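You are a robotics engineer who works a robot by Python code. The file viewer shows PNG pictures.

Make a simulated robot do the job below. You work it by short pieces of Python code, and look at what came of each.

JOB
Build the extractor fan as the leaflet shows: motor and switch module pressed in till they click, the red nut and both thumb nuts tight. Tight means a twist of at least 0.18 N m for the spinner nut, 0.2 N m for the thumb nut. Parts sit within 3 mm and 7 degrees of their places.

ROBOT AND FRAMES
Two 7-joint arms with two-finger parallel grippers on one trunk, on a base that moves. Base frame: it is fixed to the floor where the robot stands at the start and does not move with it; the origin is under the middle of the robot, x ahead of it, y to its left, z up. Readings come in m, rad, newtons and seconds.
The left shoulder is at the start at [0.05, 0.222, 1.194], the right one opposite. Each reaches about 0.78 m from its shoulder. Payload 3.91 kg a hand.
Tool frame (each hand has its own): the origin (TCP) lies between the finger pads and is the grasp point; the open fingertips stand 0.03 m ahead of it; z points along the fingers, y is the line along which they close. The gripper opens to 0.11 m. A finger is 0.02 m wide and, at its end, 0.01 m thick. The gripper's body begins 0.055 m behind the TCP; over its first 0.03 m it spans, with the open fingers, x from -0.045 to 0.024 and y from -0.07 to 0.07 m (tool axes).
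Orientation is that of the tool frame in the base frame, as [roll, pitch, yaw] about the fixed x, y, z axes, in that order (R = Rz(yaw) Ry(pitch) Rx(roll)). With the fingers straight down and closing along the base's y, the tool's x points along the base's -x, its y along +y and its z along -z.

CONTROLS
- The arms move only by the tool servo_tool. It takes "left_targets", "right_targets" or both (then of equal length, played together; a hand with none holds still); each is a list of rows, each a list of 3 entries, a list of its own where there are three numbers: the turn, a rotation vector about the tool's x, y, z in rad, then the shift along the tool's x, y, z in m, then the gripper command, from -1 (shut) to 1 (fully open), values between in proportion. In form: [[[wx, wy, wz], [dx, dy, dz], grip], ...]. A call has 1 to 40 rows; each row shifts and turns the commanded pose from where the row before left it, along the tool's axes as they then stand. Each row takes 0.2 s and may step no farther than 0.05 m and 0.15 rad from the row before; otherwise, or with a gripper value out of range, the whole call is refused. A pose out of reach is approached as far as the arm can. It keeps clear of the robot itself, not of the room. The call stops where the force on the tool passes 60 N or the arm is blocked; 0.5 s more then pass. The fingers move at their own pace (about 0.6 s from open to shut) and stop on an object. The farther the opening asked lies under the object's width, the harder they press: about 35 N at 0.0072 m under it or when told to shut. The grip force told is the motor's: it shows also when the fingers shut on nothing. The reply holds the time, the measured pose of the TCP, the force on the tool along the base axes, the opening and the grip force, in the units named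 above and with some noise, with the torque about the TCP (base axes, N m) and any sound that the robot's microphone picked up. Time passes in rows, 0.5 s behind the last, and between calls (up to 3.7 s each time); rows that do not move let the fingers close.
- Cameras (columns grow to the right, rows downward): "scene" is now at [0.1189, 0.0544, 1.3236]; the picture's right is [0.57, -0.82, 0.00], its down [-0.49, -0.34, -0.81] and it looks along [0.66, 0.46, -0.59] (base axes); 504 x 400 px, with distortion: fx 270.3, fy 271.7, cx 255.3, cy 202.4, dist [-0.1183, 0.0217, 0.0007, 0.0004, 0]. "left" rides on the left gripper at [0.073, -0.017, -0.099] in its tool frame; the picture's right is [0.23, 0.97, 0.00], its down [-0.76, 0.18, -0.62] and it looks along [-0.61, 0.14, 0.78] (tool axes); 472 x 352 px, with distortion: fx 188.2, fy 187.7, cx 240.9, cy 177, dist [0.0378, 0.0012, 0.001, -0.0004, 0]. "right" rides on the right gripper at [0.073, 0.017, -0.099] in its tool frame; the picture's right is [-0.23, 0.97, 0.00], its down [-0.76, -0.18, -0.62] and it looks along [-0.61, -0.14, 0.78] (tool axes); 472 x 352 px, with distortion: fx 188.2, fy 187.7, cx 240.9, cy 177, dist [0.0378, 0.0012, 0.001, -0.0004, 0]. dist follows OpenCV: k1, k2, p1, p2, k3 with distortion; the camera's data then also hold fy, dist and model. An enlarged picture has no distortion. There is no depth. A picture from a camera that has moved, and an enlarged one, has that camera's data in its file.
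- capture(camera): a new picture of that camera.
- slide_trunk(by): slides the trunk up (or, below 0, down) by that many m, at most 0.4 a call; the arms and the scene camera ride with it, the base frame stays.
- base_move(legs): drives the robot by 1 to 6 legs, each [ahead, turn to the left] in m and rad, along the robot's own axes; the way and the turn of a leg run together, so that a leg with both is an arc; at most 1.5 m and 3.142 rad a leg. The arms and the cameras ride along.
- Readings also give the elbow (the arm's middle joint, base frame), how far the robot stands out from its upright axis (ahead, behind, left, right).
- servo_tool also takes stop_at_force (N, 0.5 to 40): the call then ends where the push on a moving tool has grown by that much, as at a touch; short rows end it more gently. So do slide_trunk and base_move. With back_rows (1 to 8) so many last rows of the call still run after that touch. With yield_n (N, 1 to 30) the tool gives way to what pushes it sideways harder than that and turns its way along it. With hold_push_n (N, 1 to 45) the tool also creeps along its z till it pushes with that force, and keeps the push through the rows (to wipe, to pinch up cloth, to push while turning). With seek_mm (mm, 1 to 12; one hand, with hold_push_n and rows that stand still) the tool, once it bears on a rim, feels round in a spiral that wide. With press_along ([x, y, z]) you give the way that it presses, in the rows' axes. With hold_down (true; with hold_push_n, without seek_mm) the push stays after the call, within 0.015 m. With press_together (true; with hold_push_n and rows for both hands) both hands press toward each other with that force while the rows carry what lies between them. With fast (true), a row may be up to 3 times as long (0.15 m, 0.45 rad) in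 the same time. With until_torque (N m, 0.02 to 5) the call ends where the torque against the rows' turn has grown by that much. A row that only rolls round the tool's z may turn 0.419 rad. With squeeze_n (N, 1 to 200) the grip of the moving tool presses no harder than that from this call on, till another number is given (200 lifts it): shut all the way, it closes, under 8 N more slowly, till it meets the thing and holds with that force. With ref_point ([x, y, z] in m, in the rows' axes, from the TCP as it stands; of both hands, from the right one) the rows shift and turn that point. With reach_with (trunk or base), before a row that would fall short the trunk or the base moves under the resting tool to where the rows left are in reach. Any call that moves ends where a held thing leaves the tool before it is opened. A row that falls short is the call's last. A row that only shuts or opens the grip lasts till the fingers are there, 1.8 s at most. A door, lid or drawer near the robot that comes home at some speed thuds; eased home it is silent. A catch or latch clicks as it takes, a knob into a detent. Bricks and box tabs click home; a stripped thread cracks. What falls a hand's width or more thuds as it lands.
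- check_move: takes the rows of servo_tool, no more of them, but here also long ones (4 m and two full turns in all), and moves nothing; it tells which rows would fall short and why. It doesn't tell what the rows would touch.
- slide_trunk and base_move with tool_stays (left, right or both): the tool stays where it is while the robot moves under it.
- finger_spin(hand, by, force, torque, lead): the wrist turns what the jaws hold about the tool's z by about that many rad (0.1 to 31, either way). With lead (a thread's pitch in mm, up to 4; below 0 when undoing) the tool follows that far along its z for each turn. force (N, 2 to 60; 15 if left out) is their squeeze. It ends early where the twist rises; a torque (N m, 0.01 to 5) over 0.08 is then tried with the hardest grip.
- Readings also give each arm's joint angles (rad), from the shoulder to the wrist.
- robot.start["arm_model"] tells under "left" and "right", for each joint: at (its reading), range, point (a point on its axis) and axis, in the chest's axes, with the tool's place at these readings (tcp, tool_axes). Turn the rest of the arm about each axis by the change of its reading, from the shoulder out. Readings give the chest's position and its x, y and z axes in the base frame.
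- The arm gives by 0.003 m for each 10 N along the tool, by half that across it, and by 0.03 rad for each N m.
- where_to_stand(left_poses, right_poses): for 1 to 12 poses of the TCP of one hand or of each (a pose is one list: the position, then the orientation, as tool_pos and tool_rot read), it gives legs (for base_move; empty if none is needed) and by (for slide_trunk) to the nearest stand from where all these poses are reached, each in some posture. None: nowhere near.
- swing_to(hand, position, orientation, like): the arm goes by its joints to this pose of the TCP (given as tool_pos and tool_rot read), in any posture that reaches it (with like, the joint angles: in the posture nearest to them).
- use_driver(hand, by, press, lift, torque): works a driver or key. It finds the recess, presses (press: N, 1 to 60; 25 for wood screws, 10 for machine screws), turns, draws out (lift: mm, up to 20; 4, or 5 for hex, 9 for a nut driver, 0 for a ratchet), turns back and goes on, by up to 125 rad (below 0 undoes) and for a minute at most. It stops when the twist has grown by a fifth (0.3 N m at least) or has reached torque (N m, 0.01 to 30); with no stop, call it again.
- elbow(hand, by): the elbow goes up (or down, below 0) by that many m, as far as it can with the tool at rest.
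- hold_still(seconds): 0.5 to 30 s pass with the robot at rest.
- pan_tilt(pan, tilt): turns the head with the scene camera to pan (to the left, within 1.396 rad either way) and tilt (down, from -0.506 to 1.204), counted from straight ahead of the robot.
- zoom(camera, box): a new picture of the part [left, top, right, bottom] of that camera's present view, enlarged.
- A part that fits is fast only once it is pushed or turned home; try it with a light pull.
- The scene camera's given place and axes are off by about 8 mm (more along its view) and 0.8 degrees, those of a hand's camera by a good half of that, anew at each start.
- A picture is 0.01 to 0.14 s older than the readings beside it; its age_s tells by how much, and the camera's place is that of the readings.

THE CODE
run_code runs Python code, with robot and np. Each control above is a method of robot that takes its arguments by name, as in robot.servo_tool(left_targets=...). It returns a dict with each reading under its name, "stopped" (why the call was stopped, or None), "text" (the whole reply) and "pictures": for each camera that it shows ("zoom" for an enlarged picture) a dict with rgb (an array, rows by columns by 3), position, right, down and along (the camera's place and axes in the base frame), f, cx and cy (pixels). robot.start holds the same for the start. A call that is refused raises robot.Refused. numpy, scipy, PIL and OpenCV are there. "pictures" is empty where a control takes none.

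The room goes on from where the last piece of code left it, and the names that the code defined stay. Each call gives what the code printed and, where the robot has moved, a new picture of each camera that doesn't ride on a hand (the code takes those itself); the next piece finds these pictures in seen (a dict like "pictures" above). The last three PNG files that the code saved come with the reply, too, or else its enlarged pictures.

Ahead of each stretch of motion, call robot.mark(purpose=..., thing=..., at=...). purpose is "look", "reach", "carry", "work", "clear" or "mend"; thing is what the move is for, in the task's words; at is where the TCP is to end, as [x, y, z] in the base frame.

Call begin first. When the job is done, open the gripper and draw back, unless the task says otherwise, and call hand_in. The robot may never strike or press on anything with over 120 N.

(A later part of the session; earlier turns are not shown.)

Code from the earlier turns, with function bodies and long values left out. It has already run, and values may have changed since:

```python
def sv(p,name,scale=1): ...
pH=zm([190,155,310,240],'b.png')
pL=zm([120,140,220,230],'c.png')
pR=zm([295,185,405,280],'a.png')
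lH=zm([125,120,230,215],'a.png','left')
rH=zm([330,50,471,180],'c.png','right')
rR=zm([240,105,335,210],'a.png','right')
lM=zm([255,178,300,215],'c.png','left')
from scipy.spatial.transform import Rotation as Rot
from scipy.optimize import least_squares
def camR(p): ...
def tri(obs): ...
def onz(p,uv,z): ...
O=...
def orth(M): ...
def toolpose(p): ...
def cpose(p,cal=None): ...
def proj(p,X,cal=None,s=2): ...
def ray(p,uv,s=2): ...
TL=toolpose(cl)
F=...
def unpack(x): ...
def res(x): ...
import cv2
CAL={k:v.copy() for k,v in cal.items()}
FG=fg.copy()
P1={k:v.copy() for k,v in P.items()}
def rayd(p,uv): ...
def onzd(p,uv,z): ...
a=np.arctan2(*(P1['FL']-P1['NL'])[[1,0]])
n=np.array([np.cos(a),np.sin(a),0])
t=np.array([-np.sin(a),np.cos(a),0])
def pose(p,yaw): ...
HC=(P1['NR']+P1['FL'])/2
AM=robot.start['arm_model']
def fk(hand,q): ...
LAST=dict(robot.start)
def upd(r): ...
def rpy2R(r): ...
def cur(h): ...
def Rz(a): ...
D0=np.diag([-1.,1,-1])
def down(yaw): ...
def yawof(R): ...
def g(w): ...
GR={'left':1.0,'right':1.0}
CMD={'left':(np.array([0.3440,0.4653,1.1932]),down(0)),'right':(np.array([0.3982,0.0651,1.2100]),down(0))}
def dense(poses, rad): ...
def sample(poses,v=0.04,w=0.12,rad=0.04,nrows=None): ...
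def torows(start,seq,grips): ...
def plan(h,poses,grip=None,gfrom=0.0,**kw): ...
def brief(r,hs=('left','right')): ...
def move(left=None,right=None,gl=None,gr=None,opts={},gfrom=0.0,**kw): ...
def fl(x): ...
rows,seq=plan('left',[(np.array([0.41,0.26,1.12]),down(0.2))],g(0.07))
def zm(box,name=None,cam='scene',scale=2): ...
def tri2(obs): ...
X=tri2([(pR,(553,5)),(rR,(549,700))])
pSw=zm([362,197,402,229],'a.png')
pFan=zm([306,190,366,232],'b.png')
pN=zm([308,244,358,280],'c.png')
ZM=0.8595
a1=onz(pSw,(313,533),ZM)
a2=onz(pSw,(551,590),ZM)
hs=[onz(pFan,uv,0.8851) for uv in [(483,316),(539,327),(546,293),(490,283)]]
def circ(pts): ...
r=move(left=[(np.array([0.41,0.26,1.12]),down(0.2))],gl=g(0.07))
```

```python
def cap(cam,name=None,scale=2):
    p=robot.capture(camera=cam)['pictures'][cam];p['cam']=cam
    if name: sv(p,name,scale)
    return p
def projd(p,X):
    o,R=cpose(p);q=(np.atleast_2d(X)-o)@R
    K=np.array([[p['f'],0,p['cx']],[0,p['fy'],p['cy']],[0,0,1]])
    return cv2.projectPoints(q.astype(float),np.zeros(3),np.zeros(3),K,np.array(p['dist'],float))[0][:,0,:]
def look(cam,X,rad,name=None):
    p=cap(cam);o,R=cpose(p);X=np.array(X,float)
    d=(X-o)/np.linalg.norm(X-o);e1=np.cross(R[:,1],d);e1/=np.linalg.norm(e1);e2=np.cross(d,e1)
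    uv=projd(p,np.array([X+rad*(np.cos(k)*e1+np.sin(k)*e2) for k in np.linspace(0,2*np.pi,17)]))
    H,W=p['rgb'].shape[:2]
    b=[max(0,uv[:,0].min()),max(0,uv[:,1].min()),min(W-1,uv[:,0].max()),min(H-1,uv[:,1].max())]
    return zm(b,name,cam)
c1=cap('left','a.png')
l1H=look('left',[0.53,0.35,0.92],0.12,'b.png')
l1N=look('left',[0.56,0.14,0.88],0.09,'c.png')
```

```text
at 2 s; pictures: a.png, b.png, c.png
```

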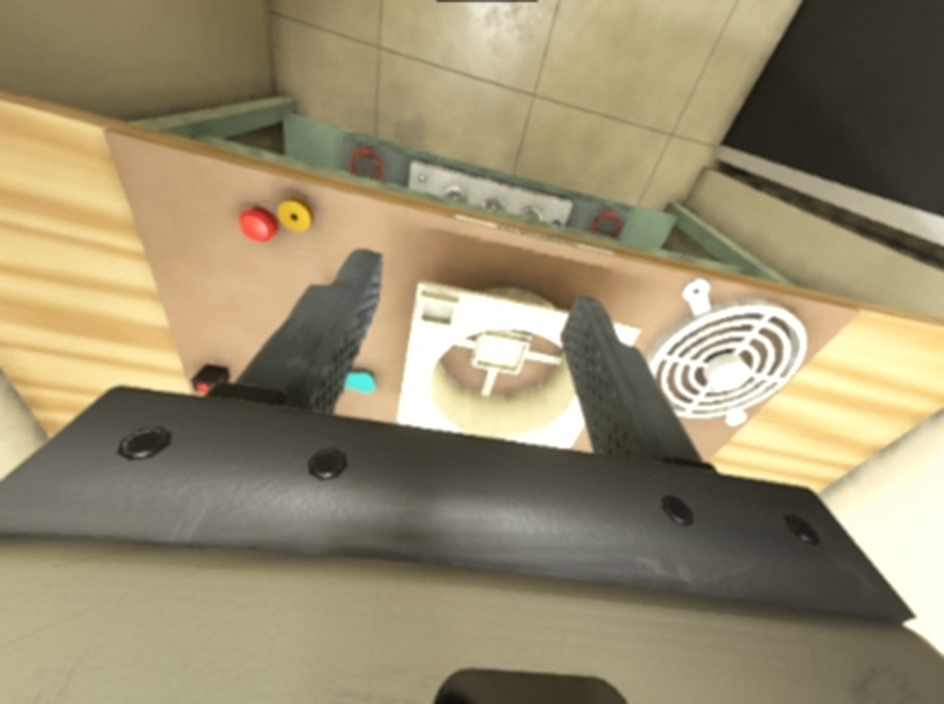

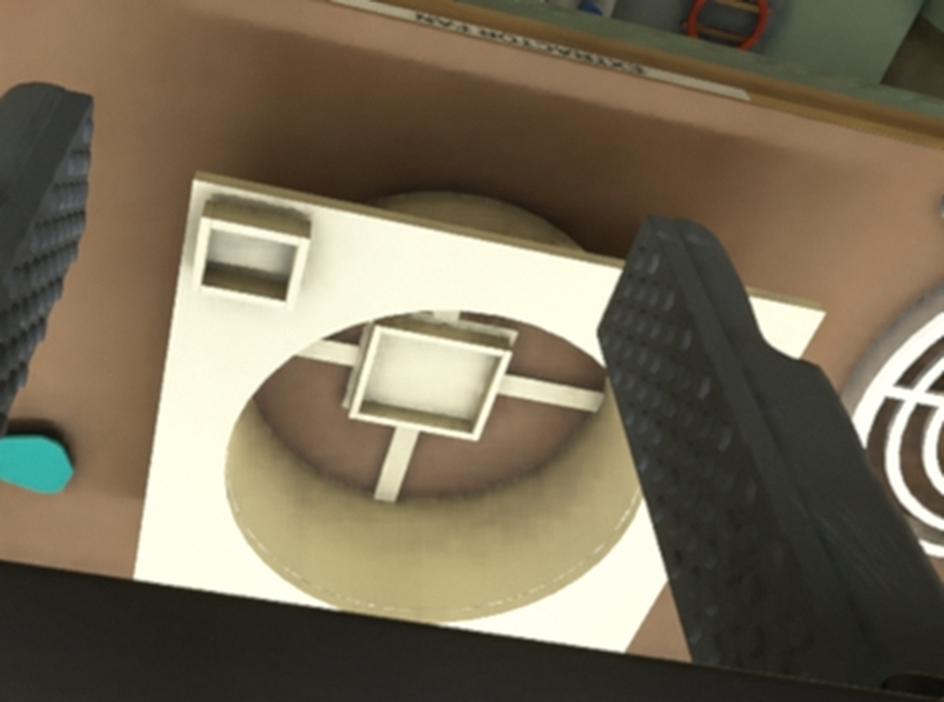

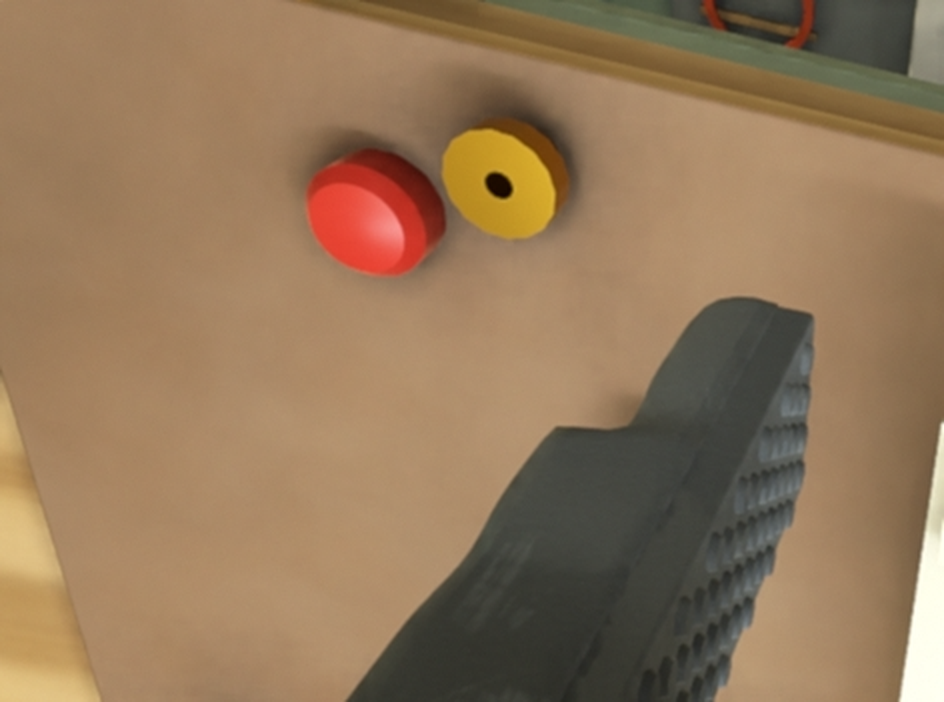

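```python
new={'NR':(l1H,(194,180)),'NL':(l1H,(826,313)),'ms_FL':(l1H,(478,440)),'ms_FR':(l1H,(349,419)),'ms_NL':(l1H,(513,351)),'ss_NL':(l1H,(309,239)),'ss_NR':(l1H,(201,217)),'ss_FL':(l1H,(293,308)),'tn2':(l1N,(499,185)),'red':(l1N,(356,228))}
for k,(p,uv) in new.items(): print(k,proj(p,P1[k])-uv); O[k].append((p,uv))
goal=0.188*n+0.215*t
x,y,h=LAST['robot x, y, heading'];d=goal[:2]-[x,y];b=np.arctan2(d[1],d[0])
legs=[[0.0,float(b-h)],[float(np.linalg.norm(d)),0.0],[0.0,float(a-b)]];print(goal,legs)
robot.mark(purpose='reach',thing='motor',at=fl(goal+Rz(a)@np.array([0.41,0.26,1.12])))
r=upd(robot.base_move(legs=legs));print(r['text'])
r=upd(robot.pan_tilt(pan=0.0,tilt=0.85));print(r['text'])
```

```text
NR [-1.1638 -6.3336]
NL [-0.8007 -7.0965]
ms_FL [-0.3507 -5.5389]
ms_FR [ 1.5458 -7.3914]
ms_NL [ 0.0927 -3.9802]
ss_NL [-1.1539 -7.2689]
ss_NR [-0.7658 -6.4615]
ss_FL [ -6.7865 -11.1429]
tn2 [-2.0012 -6.5773]
red [ -3.5992 -11.2964]
[0.1426 0.2475 0.    ] [[0.0, 1.044679128542325], [0.28593941560262004, 0.0], [0.0, -0.8509552512936395]]
time: 9.3
left_tool_pos: [0.4984, 0.5808, 1.1209]
left_tool_rot: [-3.141, -0.004, -2.749]
left_wrist_force: [-0.3, 0.2, 0.7]
left_moment: [-0.01, 0.01, 0.03]
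left_opening: 0.0701
left_gripper_force: 0.1
left_joint angles: [-0.548, 2.368, 0.611, 1.873, 2.19, -1.306, 0.873]
left_elbow: [0.2421, 0.6964, 1.3744]
right_tool_pos: [0.5244, 0.3894, 1.2105]
right_tool_rot: [3.14, -0.001, -2.953]
right_wrist_force: [0.3, -0.3, -0.1]
right_moment: [-0.01, 0.03, -0.04]
right_opening: 0.1103
right_gripper_force: 0.0
right_joint angles: [2.176, 0.0, -1.672, 1.265, -0.963, 1.663, -1.878]
right_elbow: [0.4737, 0.1056, 1.3609]
trunk travel left (down, up): [-0.436, 0.046]
robot x, y, heading: [0.1477, 0.2494, 0.193]
stands out: [0.457, 0.293, 0.496, 0.293]
chest position: [0.146, 0.2487, 1.1934]
chest axes: [[0.9817, 0.1902, 0.0], [-0.1902, 0.9817, 0.0002], [0.0, -0.0002, 1.0]]
head pan, tilt: [0.604, 0.632]
time: 10.7
left_tool_pos: [0.4986, 0.5808, 1.1209]
left_tool_rot: [3.141, -0.003, -2.748]
left_wrist_force: [0.7, -0.2, 0.6]
left_moment: [0.02, 0.0, -0.01]
left_opening: 0.0701
left_gripper_force: 0.1
left_joint angles: [-0.548, 2.368, 0.613, 1.873, 2.19, -1.306, 0.873]
left_elbow: [0.2417, 0.6977, 1.3745]
right_tool_pos: [0.5244, 0.3895, 1.2105]
right_tool_rot: [3.14, -0.001, -2.953]
right_wrist_force: [-0.1, 0.4, -0.3]
right_moment: [0.0, 0.01, -0.02]
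right_opening: 0.1103
right_gripper_force: 0.1
right_joint angles: [2.176, 0.0, -1.672, 1.265, -0.963, 1.663, -1.878]
right_elbow: [0.4737, 0.1056, 1.3609]
trunk travel left (down, up): [-0.436, 0.046]
robot x, y, heading: [0.1477, 0.2494, 0.191]
stands out: [0.457, 0.293, 0.496, 0.293]
chest position: [0.146, 0.2488, 1.1934]
chest axes: [[0.9818, 0.1899, 0.0], [-0.1899, 0.9818, 0.0], [0.0, 0.0, 1.0]]
head pan, tilt: [0.0, 0.848]
at 11 s; pictures: scene
```

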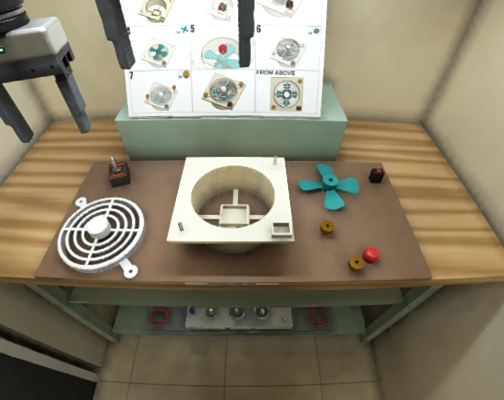

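```python
CMD['left']=cur('left');CMD['right']=cur('right')
s2H=zm([160,148,300,255],'a.png')
s2L=zm([50,148,160,285],'b.png')
s2R=zm([292,155,400,280],'c.png')
```

```text
at 11 s; pictures: a.png, b.png, c.png
```

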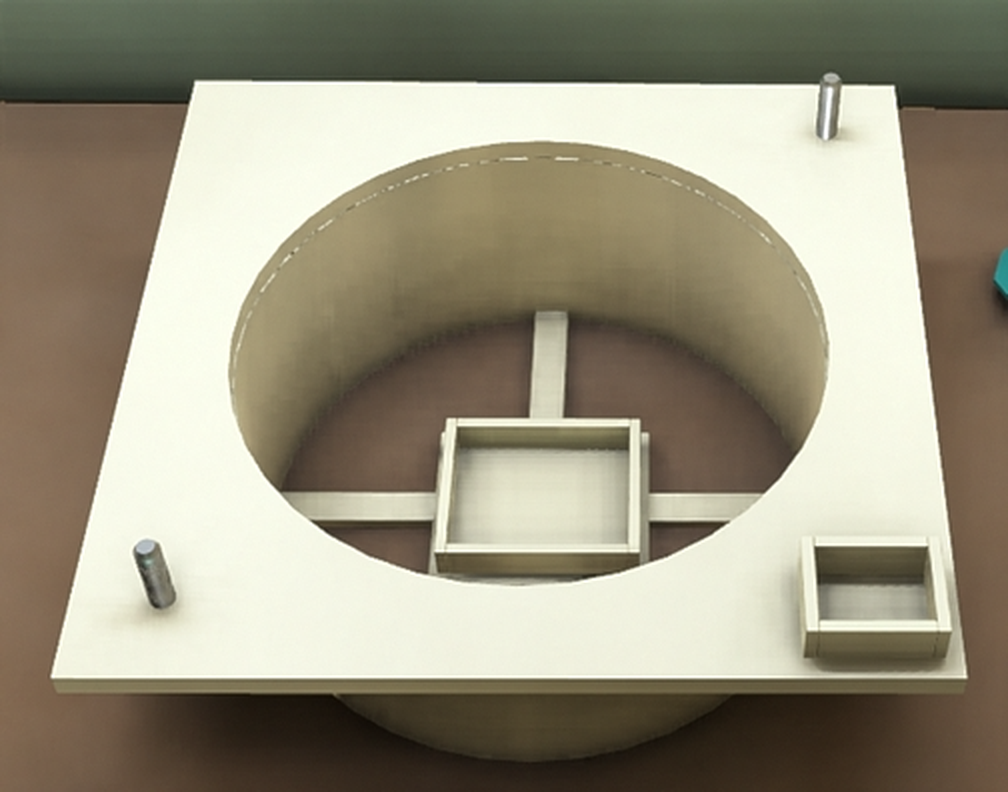

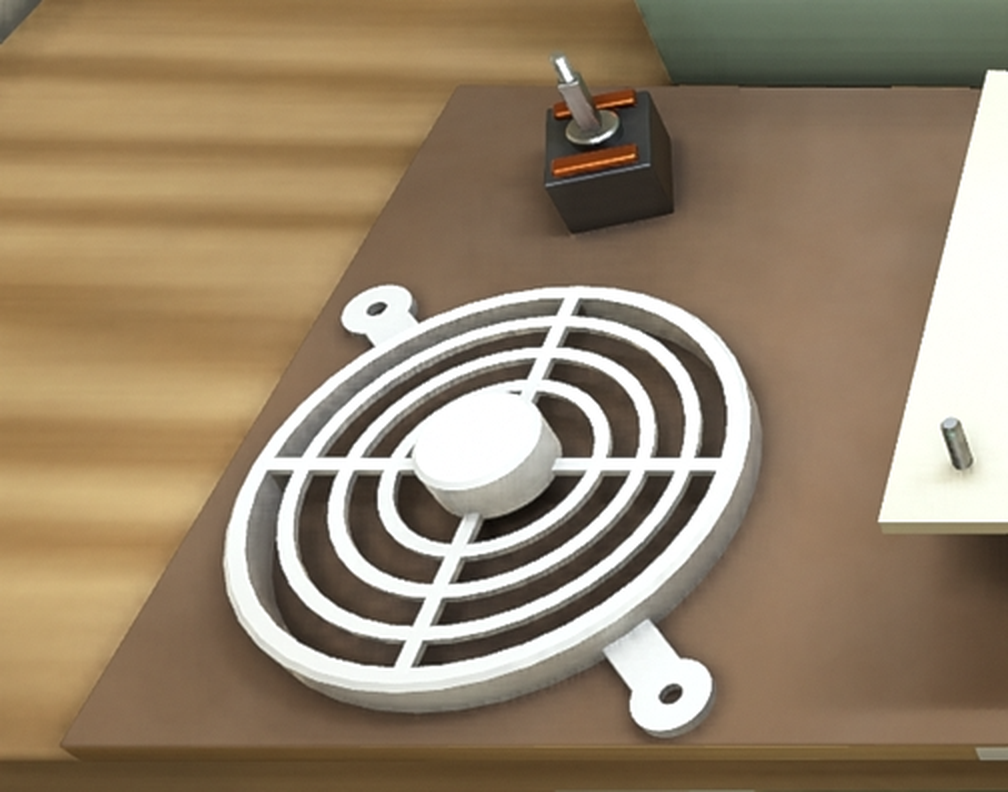

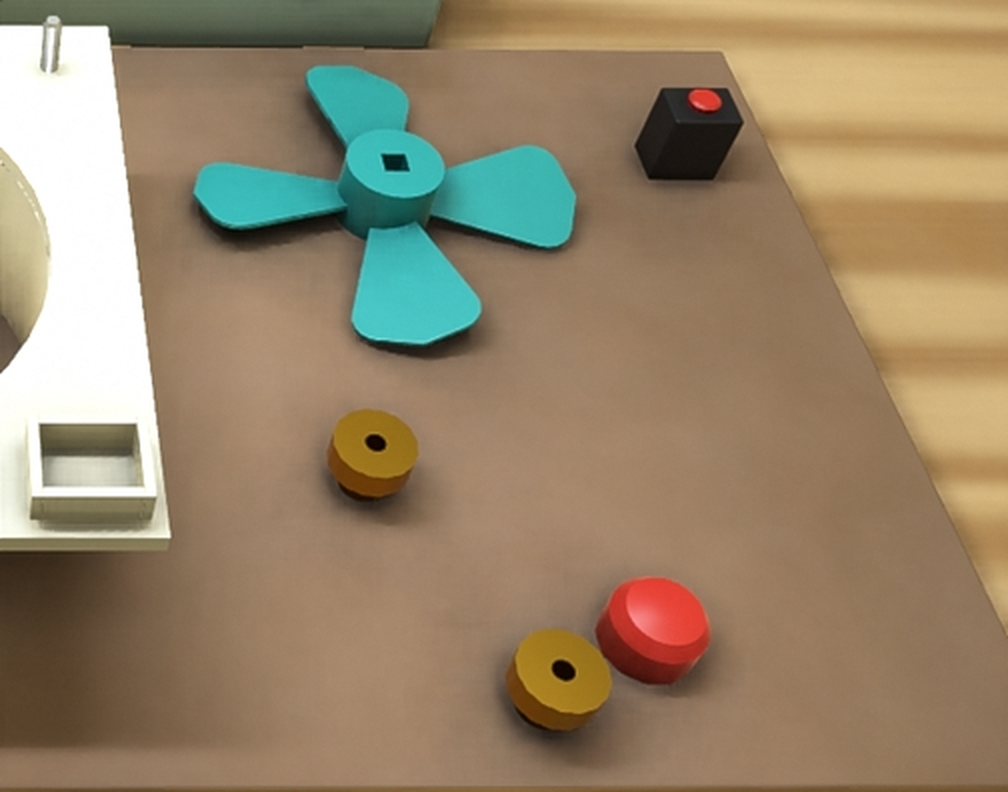

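```python
r2H=look('right',[HC[0],HC[1],0.93],0.135,'a.png')
l2G=look('left',[0.53,0.61,0.88],0.14,'b.png')
zm([185,0,330,118],'c.png')
```

```text
at 11 s; pictures: a.png, b.png, c.png
```

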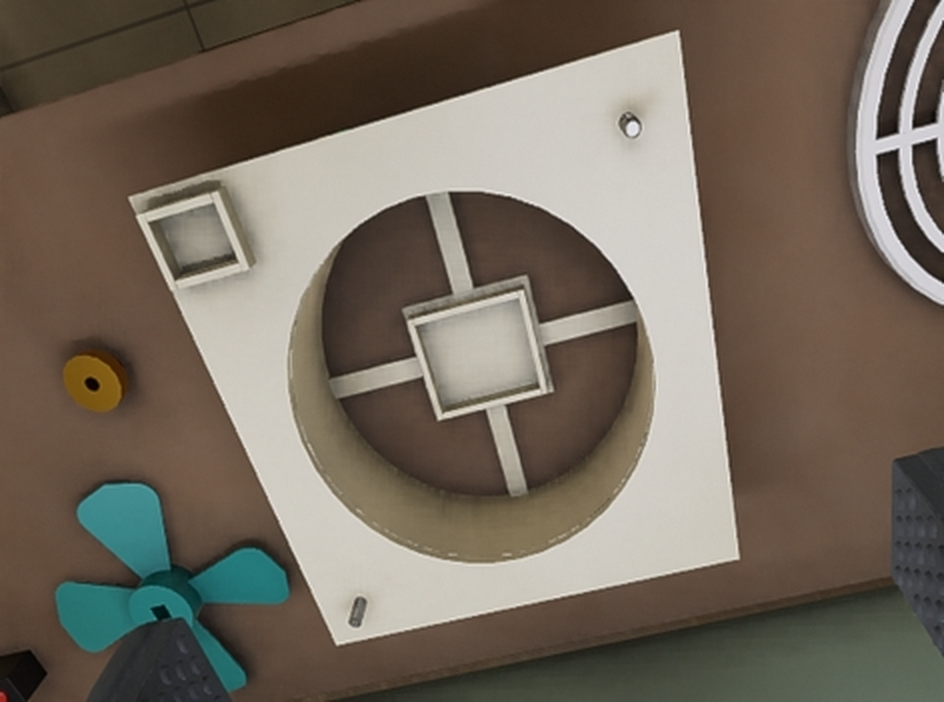

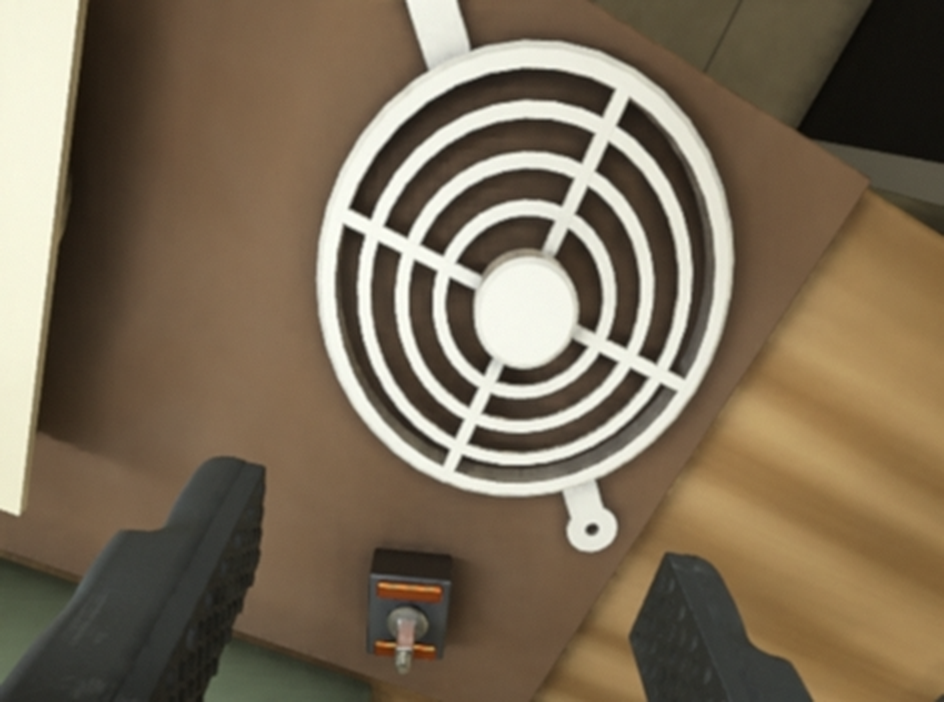

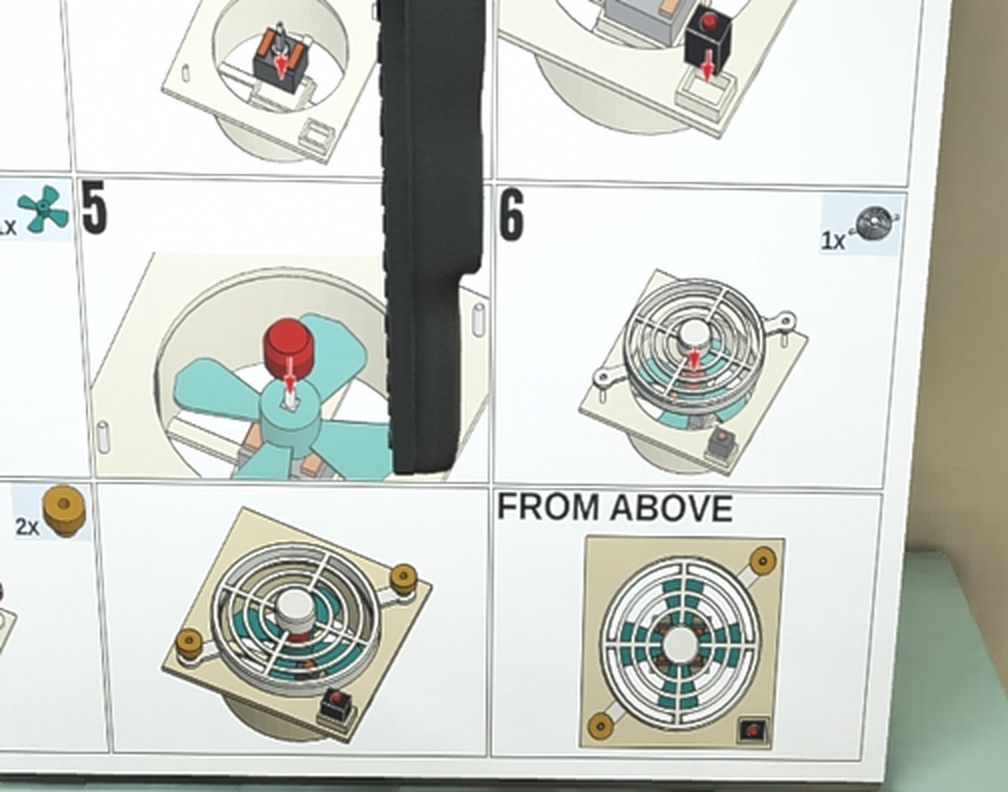

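```python
def add(p,d):
    for k,uv in d.items(): O.setdefault(k,[]).append((p,uv))
add(pH,{'FR':(937,234),'studF_tip':(862,197)})
add(lH,{'ms_NR':(398,258)})
add(s2H,{'NL':(51,678),'NR':(967,678),'FL':(194,80),'FR':(895,85),'studN_tip':(147,548),'studF_tip':(831,78),'ms_FL':(445,418),'ms_FR':(641,419),'ms_NL':(435,553),'ms_NR':(640,554),'ss_FL':(801,536),'ss_FR':(942,537),'ss_NL':(806,631),'ss_NR':(951,631)})
add(s2L,{'matNL':(60,745),'matFL':(457,85),'gholeN':(671,692),'gholeF':(377,309),'gknob':(478,441),'m_tNL':(545,185),'m_tNR':(652,165),'m_tFR':(649,92),'m_bNL':(570,232),'m_bNR':(674,212)})
add(s2R,{'fanhole':(395.5,162),'tn1':(375,442),'tn2':(563,670),'swbtn':(705,99),'matFR':(722,52),'red':(662,611)})
add(r2H,{'NL':(679,30),'NR':(128,197),'FL':(739,558),'FR':(337,645),'studN_tip':(632,129),'studF_tip':(355,624),'ms_FL':(548,393),'ms_FR':(439,420),'ms_NL':(524,289),'ms_NR':(408,319),'ss_FL':(248,268),'ss_FR':(176,289),'ss_NL':(217,192),'ss_NR':(139,214),'tn1':(92,384)})
add(l2G,{'gholeF':(592,528),'gknob':(526,313),'matNL':(868,180),'FL':(20,516),'m_bNL':(451,555),'m_bNR':(374,548),'m_tNL':(452,582),'m_tNR':(369,575)})
O['ss_FL']=[o for o in O['ss_FL'] if o[0] is not l1H and o[0] is not rH]
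O['red']=[o for o in O['red'] if o[0] is not l1N and o[0] is not rR]
def vkey(p): return (p['cam'],)+tuple(np.round(p['position'],5))
PRE={vkey(p) for p in (pH,lH,rH,l1H)}
FF=[(p,('left' if T is TL else 'right'),T,sx,sy,0.055,uv) for p,T,sx,sy,uv in F]
GRP=[['NL','NR','FL','FR','studN_base','studF_base'],['studN_tip','studF_tip'],['ms_FL','ms_FR','ms_NL','ms_NR'],['ss_NL','ss_NR','ss_FR','ss_FL'],['matFR','matNL','matFL','m_bNL','m_bNR'],['gholeN','gholeF'],['tn1','tn2'],['m_tNL','m_tNR','m_tFR','m_tFL']]
LOOSE={'red','m_tip','studN_base','studF_base'}
def pr(p,o,R,X,s=2):
    q=(X-o)@R
    return np.array([(p['f']*q[0]/q[2]+p['cx']+0.5)*s-0.5,(p['f']*q[1]/q[2]+p['cy']+0.5)*s-0.5])
def bundle(Pinit,verbose=True):
    keys=[k for k in O if len(O[k])>=2];views={}
    for k in keys:
        for p,uv in O[k]: views.setdefault(vkey(p),(np.array(p['position']),camR(p),p['cam']))
    vk=list(views);nk=len(keys)
    def unpack(x):
        cal={'scene':x[0:6],'left':x[6:12],'right':x[12:18]};fg=x[18:21];od=x[21:24]
        P={k:x[24+3*i:27+3*i] for i,k in enumerate(keys)};vn=x[24+3*nk:].reshape(-1,6);V={}
        Rc={c:Rot.from_rotvec(cal[c][3:]).as_matrix() for c in cal};Rn=Rot.from_rotvec(vn[:,3:]).as_matrix();Ro=Rz(od[2])
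        for i,k in enumerate(vk):
            o,R,c=views[k];R=Rn[i]@R;o=o+vn[i,:3]+R@cal[c][:3];R=R@Rc[c]
            if k in PRE: o=Ro@o+[od[0],od[1],0];R=Ro@R
            V[k]=(o,R)
        return cal,fg,od,P,vn,V,Rc
    obs=[(k,p,vkey(p),np.array(uv,float),1.2*max(1,p['f']/1200)*(3 if k in LOOSE else 1)) for k in keys for p,uv in O[k]]
    FFp=[(p,np.array(p['position']),camR(p),T,sx,sy,hw,np.array(uv,float)) for p,hh,T,sx,sy,hw,uv in FF]
    def res(x):
        cal,fg,od,P,vn,V,Rc=unpack(x);r=[]
        for k,p,v,uv,sg in obs: r.append((pr(p,*V[v],P[k])-uv)/sg)
        for p,o,R,T,sx,sy,hw,uv in FFp:
            c=p['cam'];sg=(2 if c!='scene' else 2*p['f']*0.0009/0.4)
            r.append((pr(p,o+R@cal[c][:3],R@Rc[c],T[0]+T[1]@np.array([sx*fg[0],sy*(hw+fg[1]),fg[2]]))-uv)/sg)
        r.append(cal['scene']/np.array([.008,.008,.012,.014,.014,.014]))
        for c in('left','right'): r.append(cal[c]/np.array([.003,.003,.005,.007,.007,.007]))
        r.append((fg-np.array([0.01,0.0005,0.03]))/np.array([.001,.0007,.0007]))
        r.append(od/np.array([.003,.003,.005]))
        r.append((vn/np.array([.0005]*3+[.001]*3)).ravel())
        for grp in GRP:
            zs=np.array([P[k][2] for k in grp if k in P]); r.append((zs-zs.mean())/0.0003)
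        return np.concatenate(r)
    x0=np.r_[CAL['scene'],CAL['left'],CAL['right'],FG,0,0,0,np.concatenate([Pinit[k] if k in Pinit else tri(O[k])[0] for k in keys]),np.zeros(6*len(vk))]
    sol=least_squares(res,x0,x_scale=0.001,loss='soft_l1',max_nfev=25)
    cal,fg,od,P,vn,V,Rc=unpack(sol.x);print(sol.cost,len(sol.fun),np.abs(sol.fun).max());print(cal,fg,'odo',od)
    sd=np.sqrt(np.diag(np.linalg.inv(sol.jac.T@sol.jac)));print('sd',sd[:27])
    for k,v in zip(vk,vn): print(k[0],np.array(k[1:]),v)
    if verbose:
        for k in keys: print(k,P[k],np.round([np.linalg.norm(pr(p,*V[vkey(p)],P[k])-uv) for p,uv in O[k]],1))
    return cal,fg,P,V
import time;t0=time.time()
cal,fg,P2,V2=bundle(P1);print(time.time()-t0)
```

```text
67.05491106831101 383 3.91743870601123
{'scene': array([ 0.002 ,  0.014 ,  0.0023, -0.0138,  0.018 , -0.0074]), 'left': array([0.0003, 0.0017, 0.0058, 0.014 , 0.0074, 0.0032]), 'right': array([ 0.0007, -0.0018,  0.005 , -0.0038,  0.001 ,  0.0076])} [0.0097 0.0011 0.0297] odo [ 0.0002 -0.0005 -0.0008]
sd [0.0008 0.0009 0.0008 0.0018 0.0016 0.0011 0.0004 0.0006 0.0009 0.0028 0.0023 0.0011 0.0003 0.0006 0.0009 0.0022 0.0019 0.001  0.0001 0.0003 0.0008
 0.0008 0.0009 0.0012 0.0007 0.0007 0.0013]
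scene [0.1189 0.0544 1.3236] [-0.0004 -0.0001  0.0004  0.0007  0.0003  0.0002]
left [0.2705 0.4489 1.2913] [ 0.0003  0.      0.0012  0.0006 -0.0011 -0.0005]
right [0.325  0.0818 1.3094] [ 0.0002  0.0001 -0.0001 -0.0005 -0.0001  0.0001]
left [0.3412 0.2292 1.2198] [-0.0002 -0.0001 -0.0004 -0.0008  0.0004  0.0004]
scene [0.2686 0.2729 1.3037] [ 0.0004 -0.0002 -0.0006 -0.0005 -0.0003 -0.0007]
right [0.4492 0.3908 1.3086] [-0.      0.0015  0.0001  0.0018  0.0001 -0.0001]
left [0.4376 0.5395 1.2195] [-0.0004 -0.0004 -0.0001 -0.0003  0.0006  0.0002]
NL [0.459  0.441  0.9328] [1.2 1.9 2.5 1.7 0.1 1.1]
NR [0.4982 0.2438 0.9328] [2.  0.2 0.6 0.8 0.9]
FL [0.6559 0.4801 0.9329] [2.1 0.6 1.  0.6 0.9 0.3]
studN_tip [0.4833 0.4242 0.9529] [0.6 0.4 0.8 0.6 1. ]
studN_base [0.4835 0.4245 0.9329] [1.8 1.1 1.9]
studF_base [0.6708 0.2993 0.9328] [0.3 0.5]
ms_FL [0.5949 0.3936 0.8741] [1.1 0.3 0.9 0.2 1.5 0.7]
ms_FR [0.6055 0.3395 0.8744] [1.7 1.2 1.3 2.  1.2 0.4]
ms_NL [0.5487 0.3845 0.8741] [2.3 1.5 0.7 1.4 0.5]
ss_NL [0.4963 0.28   0.9437] [1.2 1.2 0.8 1.4 1.6]
ss_NR [0.5024 0.2493 0.9437] [1.3 0.4 1.2 0.5 1.9]
ss_FR [0.5272 0.254  0.9437] [0.9 2.4 1.8 4.6]
ss_FL [0.5215 0.2843 0.9435] [6.1 3.6 0.7]
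fanhole [0.7008 0.1763 0.8851] [0.4 0.7 0.2]
tn1 [0.5786 0.1814 0.8817] [0.1 0.4 0.4 1.2]
tn2 [0.5101 0.1292 0.8816] [0.3 0.6 0.7 0.1]
red [0.5364 0.0991 0.8792] [0.1 0.2]
swbtn [0.7481 0.0679 0.8926] [1.  0.5 0.7]
matFR [0.8181 0.0414 0.8605] [0.6 0.8 0.1]
matNL [0.3746 0.6889 0.8604] [1.1 0.6 1.2 0.8]
matFL [0.6781 0.7492 0.8604] [2.  1.  0.5]
gholeN [0.4243 0.5117 0.8657] [0.6 0.4 0.8]
gholeF [0.5491 0.698  0.8657] [0.2 1.4 0.3 0.7]
gknob [0.4863 0.6041 0.8913] [1.3 1.7 0.9 1.6]
m_tip [0.6331 0.6446 0.9309] [2.6 0.9]
m_tNL [0.6045 0.6513 0.8878] [0.9 0.8 0.2 1.7]
m_tNR [0.6239 0.617  0.8877] [1.9 2.5 1.4 0.7]
m_tFR [0.6646 0.6399 0.8878] [2.1 0.4 1.5]
m_tFL [0.6454 0.6746 0.8878] [1.6 0.6]
m_bNL [0.6044 0.6517 0.8606] [0.2 0.6 1.9 0.9]
m_bNR [0.6237 0.617  0.8605] [1.7 0.7 0.5 0.9]
FR [0.6954 0.2829 0.9329] [0.9 1.1 0.4]
studF_tip [0.6708 0.2994 0.9528] [0.1 0.4 0.6]
ms_NR [0.559  0.3302 0.8742] [0.5 0.7 1.4]
1.324202060699463
at 11 s; pictures: none, as the robot has not moved
```

```python
CAL={k:v.copy() for k,v in cal.items()}; FG=fg.copy()
ZM=0.8605;ZF=0.9328
HC=np.mean([P2[k] for k in('NL','NR','FL','FR')],0);HY=np.arctan2(*(P2['FL']+P2['FR']-P2['NL']-P2['NR'])[[1,0]])
MC=np.mean([P2[k] for k in('m_tNL','m_tNR','m_tFL','m_tFR')],0);MY=np.radians(29.4)
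SW=np.array([0.7483,0.0681,ZM]);SY=np.radians(11.4)
print(HC,np.degrees(HY),MC)
def at(p,z): return np.array([p[0],p[1],z])
Lp=[(at(MC,1.02),down(MY)),(at(MC,0.94),down(MY))]
Rp=[(np.array([0.66,0.13,1.12]),down(SY)),(at(SW,1.0),down(SY)),(at(SW,0.95),down(SY))]
print(robot.check_move(left_targets=plan('left',Lp)[0])['text']);print(robot.check_move(right_targets=plan('right',Rp)[0])['text'])
Lp2=Lp+[(at(MC,0.9045),down(MY)),(at(MC,1.03),down(MY)),(at(HC,1.03),down(HY+np.pi/2)),(at(HC,0.905),down(HY+np.pi/2))]
print(robot.check_move(left_targets=plan('left',Lp2,v=0.08,w=0.3)[0])['text'])
```

```text
[0.5771 0.3619 0.9328] 11.225697093052 [0.6346 0.6457 0.8878]
left hand would fall short: row 7, 8 (row 7: joint 1, 2 at its end (1 is at the shoulder); short by 0.028 m and 0.0 rad; another posture of the arm reaches the last pose; with reach_with the robot looks for a place from which the rows are in reach)
every row is in reach
left hand would fall short: row 4, 5, 6, 8, 9, 10, 11, 12, 13 (row 4: joint 1, 2 at its end (1 is at the shoulder); short by 0.023 m and 0.0 rad; another posture of the arm reaches the last pose; with reach_with the robot looks for a place from which the rows are in reach)
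at 11 s; pictures: scene
```

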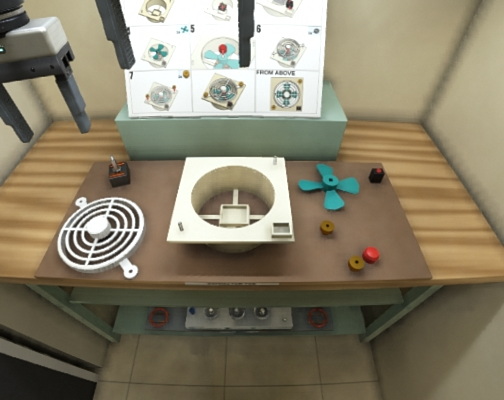

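```python
def chest(): return np.array(LAST['chest position']),orth(np.array(LAST['chest axes']).T)
def fkw(h,q):
    c,Rc=chest();p,R,pts=fk(h,q);return c+Rc@p,Rc@R,c+pts@Rc.T
LIM=np.array(AM['left']['range'])
def ik(h,p,R,q0,w=None):
    q0=np.array(q0,float);w=np.ones(7)*0.002 if w is None else np.array(w)
    def f(q):
        pp,RR,_=fkw(h,q);return np.r_[pp-p,0.3*Rot.from_matrix(R.T@RR).as_rotvec(),w*(q-q0)]
    s=least_squares(f,np.clip(q0,LIM[:,0]+0.03,LIM[:,1]-0.03),bounds=(LIM[:,0]+0.02,LIM[:,1]-0.02),max_nfev=60)
    return s.x,np.linalg.norm(s.fun[:6])
qL=np.array(LAST['left_joint angles'])
print(fkw('left',qL)[0],cur('left')[0])
def sweep(h,q0,q1):
    p0=fkw(h,q0)[0];p1=fkw(h,q1)[0];dev=0;tm=-9;zmin=9;nm=-9;tilt=0
    for s in np.linspace(0,1,21):
        p,R,pts=fkw(h,q0+(q1-q0)*s)
        u=np.clip((p-p0)@(p1-p0)/max((p1-p0)@(p1-p0),1e-9),0,1);dev=max(dev,np.linalg.norm(p-p0-u*(p1-p0)))
        ex=p+np.array([[0,.05,.03],[0,-.05,.03],[-.045,.07,-.055],[-.045,-.07,-.055],[.03,.07,-.07],[.03,-.07,-.07],[.11,0,-.11]])@R.T
        tm=max(tm,(pts@t).max()+0.065,(ex@t).max());zmin=min(zmin,ex[:,2].min());nm=max(nm,(ex@n).max());tilt=max(tilt,np.degrees(np.arccos(min(1,-R[2,2]))))
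    return np.round([dev,tm,zmin,nm,tilt],3)
for tp in (at(MC,1.03),np.array([0.57,0.60,1.06]),np.array([0.53,0.58,1.08])):
  print(tp)
  for q3 in (-0.5,-0.9,-1.3,-1.7):
    for wr in ([2.2,-1.5,0.8],[-0.9,1.5,-2.3]):
        q,e=ik('left',tp,down(MY),[1.2,0.6,q3,1.2]+wr,w=[1e-4,1e-4,.02,1e-4,1e-4,1e-4,1e-4])
        print(np.round(q,2),round(e,4),fkw('left',q)[2][3],sweep('left',qL,q))
```

```text
[0.4984 0.5811 1.1195] [0.4986 0.5808 1.1209]
[0.6346 0.6457 1.03  ]
[ 1.2   0.56 -0.72  1.16  0.98 -1.99  0.66] 0.0007 [0.3672 0.6677 1.1129] [ 0.266  0.83   0.943  0.813 13.68 ]
[ 1.2   0.56 -0.72  1.16 -2.16  1.99 -2.49] 0.0007 [0.3672 0.6677 1.1129] [  0.358   0.852   0.97    0.817 106.966]
[ 1.28  0.62 -0.9   1.16  1.13 -1.91  0.71] 0.0 [0.3617 0.6806 1.1325] [ 0.258  0.83   0.941  0.813 15.635]
[ 1.28  0.62 -0.9   1.16 -2.01  1.91 -2.44] 0.0 [0.3617 0.6806 1.1325] [  0.354   0.856   0.972   0.816 104.844]
[ 1.48  0.7  -1.3   1.16  1.42 -1.73  0.76] 0.0 [0.3538 0.6963 1.1761] [ 0.246  0.83   0.934  0.813 20.727]
[ 1.48  0.7  -1.3   1.16 -1.72  1.73 -2.38] 0.0 [0.3538 0.6963 1.1761] [ 0.347  0.868  0.973  0.817 99.957]
[ 1.69  0.72 -1.7   1.16  1.68 -1.56  0.76] 0.0 [0.3507 0.6981 1.22  ] [ 0.235  0.83   0.921  0.813 26.882]
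[ 1.69  0.71 -1.7   1.16 -1.47  1.56 -2.38] 0.0 [0.3507 0.6981 1.2199] [ 0.34   0.878  0.97   0.828 95.253]
[0.57 0.6  1.06]
[ 1.26  0.78 -0.92  1.59  1.34 -1.99  1.02] 0.0012 [0.3279 0.7111 1.1362] [ 0.211  0.805  0.983  0.74  14.131]
[ 1.26  0.78 -0.92  1.59 -1.8   1.99 -2.13] 0.0012 [0.3279 0.7111 1.1362] [  0.298   0.805   1.011   0.772 103.712]
[ 1.27  0.78 -0.93  1.59  1.34 -1.99  1.02] 0.0001 [0.3283 0.7111 1.1375] [ 0.211  0.805  0.983  0.74  14.231]
[ 1.27  0.78 -0.93  1.59 -1.8   1.99 -2.12] 0.0001 [0.3284 0.7111 1.1375] [  0.299   0.805   1.011   0.772 103.722]
[ 1.51  0.86 -1.3   1.59  1.54 -1.8   1.04] 0.0 [0.3177 0.725  1.1861] [ 0.206  0.806  0.98   0.74  18.727]
[ 1.51  0.86 -1.3   1.59 -1.61  1.8  -2.1 ] 0.0 [0.3177 0.725  1.1861] [  0.301   0.806   1.012   0.762 100.449]
[ 1.79  0.87 -1.7   1.59  1.71 -1.61  1.03] 0.0 [0.3106 0.726  1.2361] [ 0.2    0.807  0.972  0.74  24.664]
[ 1.79  0.87 -1.7   1.59 -1.43  1.61 -2.11] 0.0 [0.3106 0.726  1.2361] [ 0.303  0.819  1.012  0.771 97.943]
[0.53 0.58 1.08]
[ 1.32  0.87 -0.98  1.79  1.49 -1.99  1.18] 0.0014 [0.3093 0.7273 1.1533] [ 0.187  0.8    1.006  0.697 14.669]
[ 1.32  0.87 -0.98  1.79 -1.65  1.99 -1.97] 0.0014 [0.3093 0.7273 1.1533] [  0.274   0.8     1.034   0.768 103.254]
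[ 1.33  0.87 -0.99  1.79  1.49 -1.99  1.18] 0.0003 [0.3098 0.7272 1.1546] [ 0.187  0.8    1.006  0.697 14.776]
[ 1.33  0.87 -0.99  1.79 -1.65  1.99 -1.96] 0.0003 [0.3098 0.7272 1.1546] [  0.275   0.8     1.034   0.768 103.286]
[ 1.56  0.93 -1.3   1.79  1.62 -1.83  1.18] 0.0 [0.2989 0.7365 1.1961] [ 0.185  0.8    1.004  0.697 18.316]
[ 1.56  0.93 -1.3   1.79 -1.52  1.83 -1.96] 0.0 [0.2989 0.7365 1.1961] [  0.278   0.8     1.035   0.76  100.97 ]
[ 1.86  0.95 -1.7   1.79  1.76 -1.64  1.16] 0.0 [0.2888 0.7368 1.2458] [ 0.182  0.8    0.998  0.697 23.968]
[ 1.86  0.95 -1.7   1.79 -1.38  1.64 -1.98] 0.0 [0.2888 0.7368 1.2458] [ 0.282  0.8    1.035  0.748 99.436]
at 11 s; pictures: none, as the robot has not moved
```

```python
w1=zm([0,280,140,399],'a.png')
w2=zm([0,100,140,290],'b.png')
c2=cap('left','c.png')
```

```text
at 11 s; pictures: a.png, b.png, c.png
```

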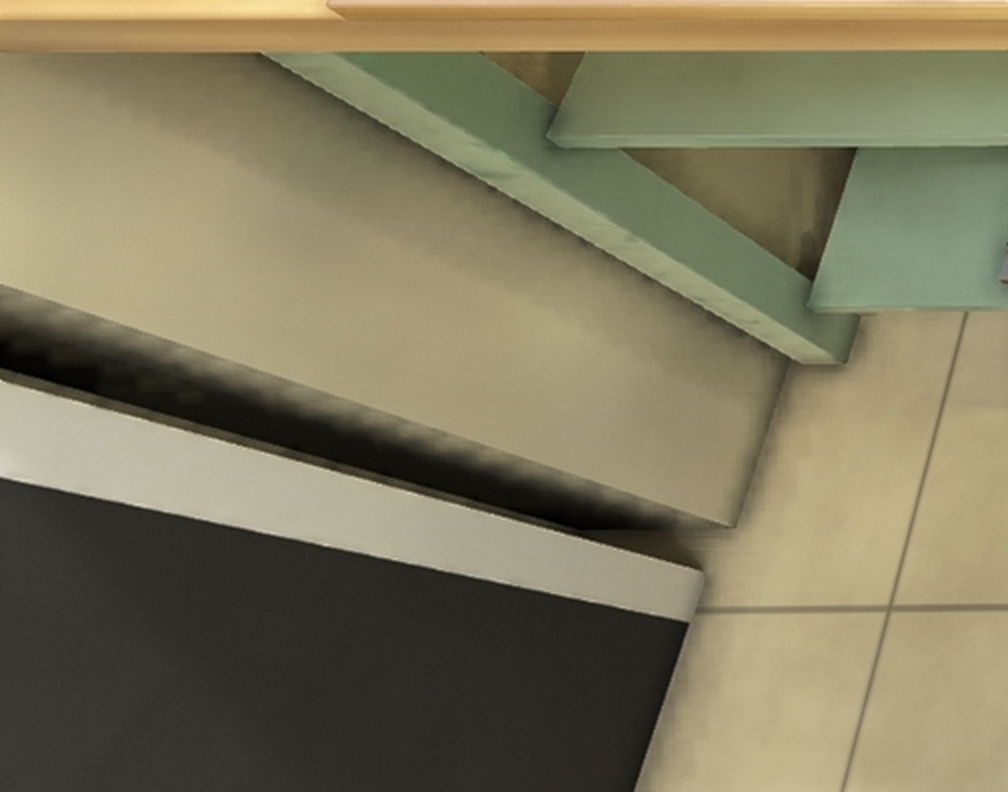

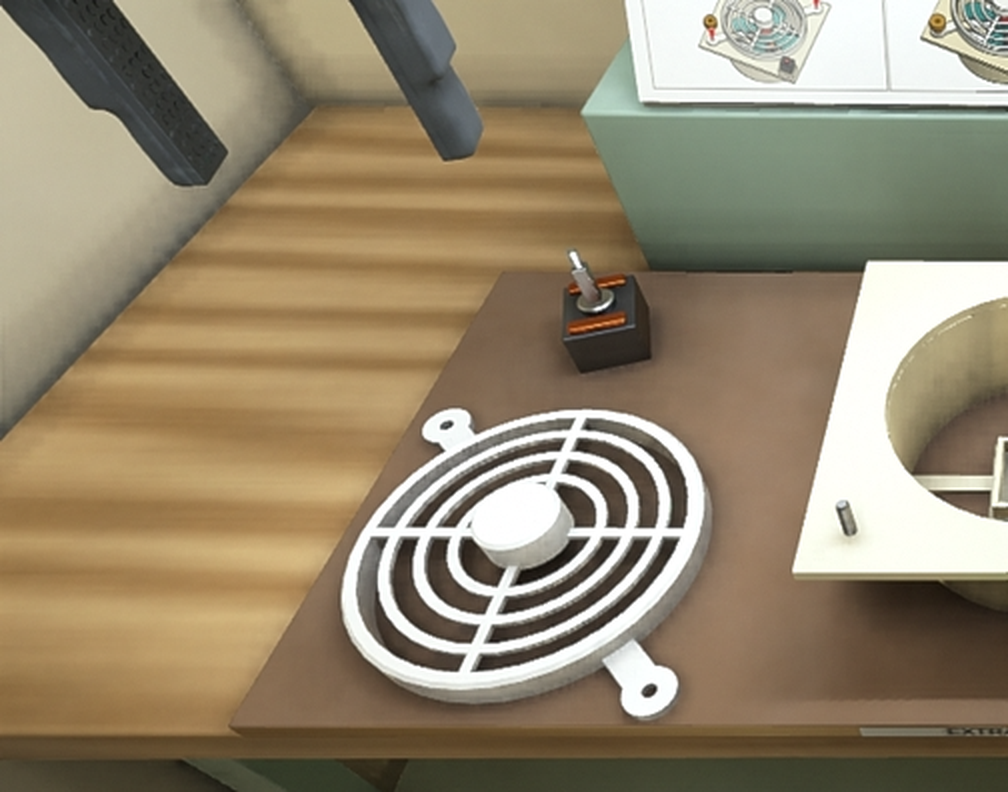

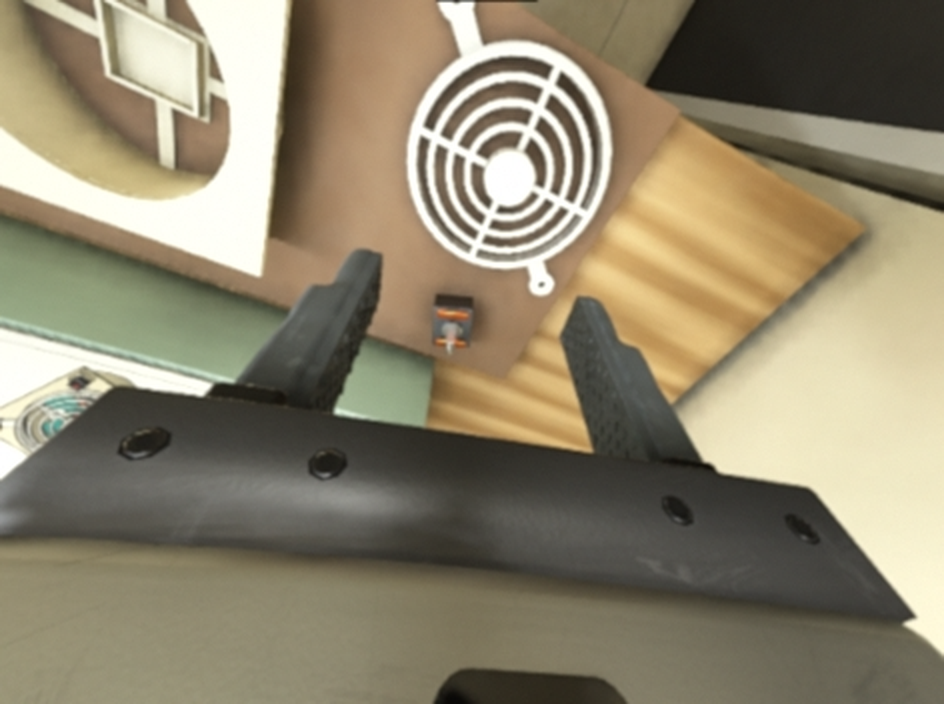

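```python
for uv in [(790,362),(735,527),(706,572),(689,622),(637,790)]:
    X=onz(w1,uv,0);print(uv,round(X@n,3),round(X@t,3))
X=onz(w2,(582,113),0.96);print(X@n,X@t)
X=onz(w2,(582,113),0.97);print(X@n,X@t)
X=onz(w2,(642,103),0.975);print(X@n,X@t)
c,Rc=chest();print(c@n,c@t)
tp=np.array([0.545,0.59,1.08])
qT,e=ik('left',tp,down(MY),[1.2,0.6,-1.3,1.2,2.2,-1.5,0.8],w=[1e-4,1e-4,.02,1e-4,1e-4,1e-4,1e-4]);print(qT,sweep('left',qL,qT))
for s in np.linspace(0,1,11):
    p,R,pts=fkw('left',qL+(qT-qL)*s);print(np.round([p@n,p@t,p[2]],3),np.round([pts[3]@n,pts[3]@t,pts[3][2]],3),np.round([pts[5]@n,pts[5]@t,pts[5][2]],3))
```

```text
(790, 362) 0.584 0.847
(735, 527) 0.473 0.848
(706, 572) 0.445 0.859
(689, 622) 0.415 0.859
(637, 790) 0.322 0.856
0.8374239261059102 0.523526942614993
0.8215004576870955 0.5142090087700174
0.8244815850879895 0.479219638161166
0.19159823238866375 0.2156561089919309
[ 1.5567  0.9086 -1.3     1.7066  1.5979 -1.8292  1.1223] [ 0.192  0.801  1.     0.714 18.665]
[0.602 0.473 1.119] [0.373 0.637 1.373] [0.602 0.474 1.309]
[0.595 0.549 1.14 ] [0.323 0.669 1.364] [0.583 0.549 1.33 ]
[0.577 0.607 1.143] [0.282 0.696 1.338] [0.558 0.613 1.331]
[0.56  0.644 1.128] [0.255 0.716 1.3  ] [0.538 0.662 1.316]
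[0.552 0.657 1.102] [0.246 0.729 1.257] [0.53  0.69  1.288]
[0.555 0.649 1.075] [0.254 0.735 1.214] [0.537 0.697 1.257]
[0.569 0.624 1.053] [0.279 0.733 1.179] [0.558 0.683 1.233]
[0.59  0.588 1.042] [0.316 0.724 1.158] [0.587 0.648 1.222]
[0.612 0.546 1.043] [0.36  0.709 1.153] [0.617 0.598 1.226]
[0.632 0.506 1.056] [0.404 0.687 1.166] [0.639 0.538 1.244]
[0.649 0.473 1.08 ] [0.442 0.659 1.196] [0.649 0.473 1.27 ]
at 11 s; pictures: none, as the robot has not moved
```

```python
robot.mark(purpose='reach',thing='motor',at=fl(tp))
def R2rpy(R): return fl(Rot.from_matrix(R).as_euler('xyz'))
try:
    r=upd(robot.swing_to(hand='left',position=fl(tp),orientation=R2rpy(down(MY)),like=fl(qT)))
    CMD['left']=(tp.copy(),down(MY));brief(r)
    Lp=[(at(MC,1.0),down(MY)),(at(MC,0.94),down(MY))]
    Lp2=Lp+[(at(MC,0.9045),down(MY)),(at(MC,1.03),down(MY)),(at(HC,1.03),down(HY+np.pi/2)),(at(HC,0.905),down(HY+np.pi/2))]
    print(robot.check_move(left_targets=plan('left',Lp2,v=0.08,w=0.3,rad=0.001)[0])['text'])
except robot.Refused as e: print('refused',e)
```

```text
t 15.2 stopped: None
left [0.5452 0.59   1.0808] yaw 29.20 z [-0.0008  0.0014 -1.    ] err mm [0.2 0.  0.8] F [0.7, -0.4, 0.3] M [-0.02, 0.02, 0.01] open 0.0701 gf 0.0 q [1.538, 0.899, -1.267, 1.702, 1.587, -1.85, 1.121] elb [0.307, 0.7296, 1.1903]
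right [0.5243 0.3895 1.2108] yaw 10.81 z [-0.0013  0.0014 -1.    ] err mm [-0.1  0.   0.3] F [-1.0, -0.8, 0.4] M [-0.02, 0.04, 0.03] open 0.1103 gf 0.0 q [2.178, -0.002, -1.667, 1.26, -0.963, 1.669, -1.88] elb [0.4753, 0.1052, 1.3582]
left hand would fall short: row 9, 10, 11, 12, 13 (row 9: the arm would meet the other arm; short by 0.009 m and 0.035 rad; another posture of the arm reaches the last pose; with reach_with the robot looks for a place from which the rows are in reach)
at 15 s; pictures: scene
```

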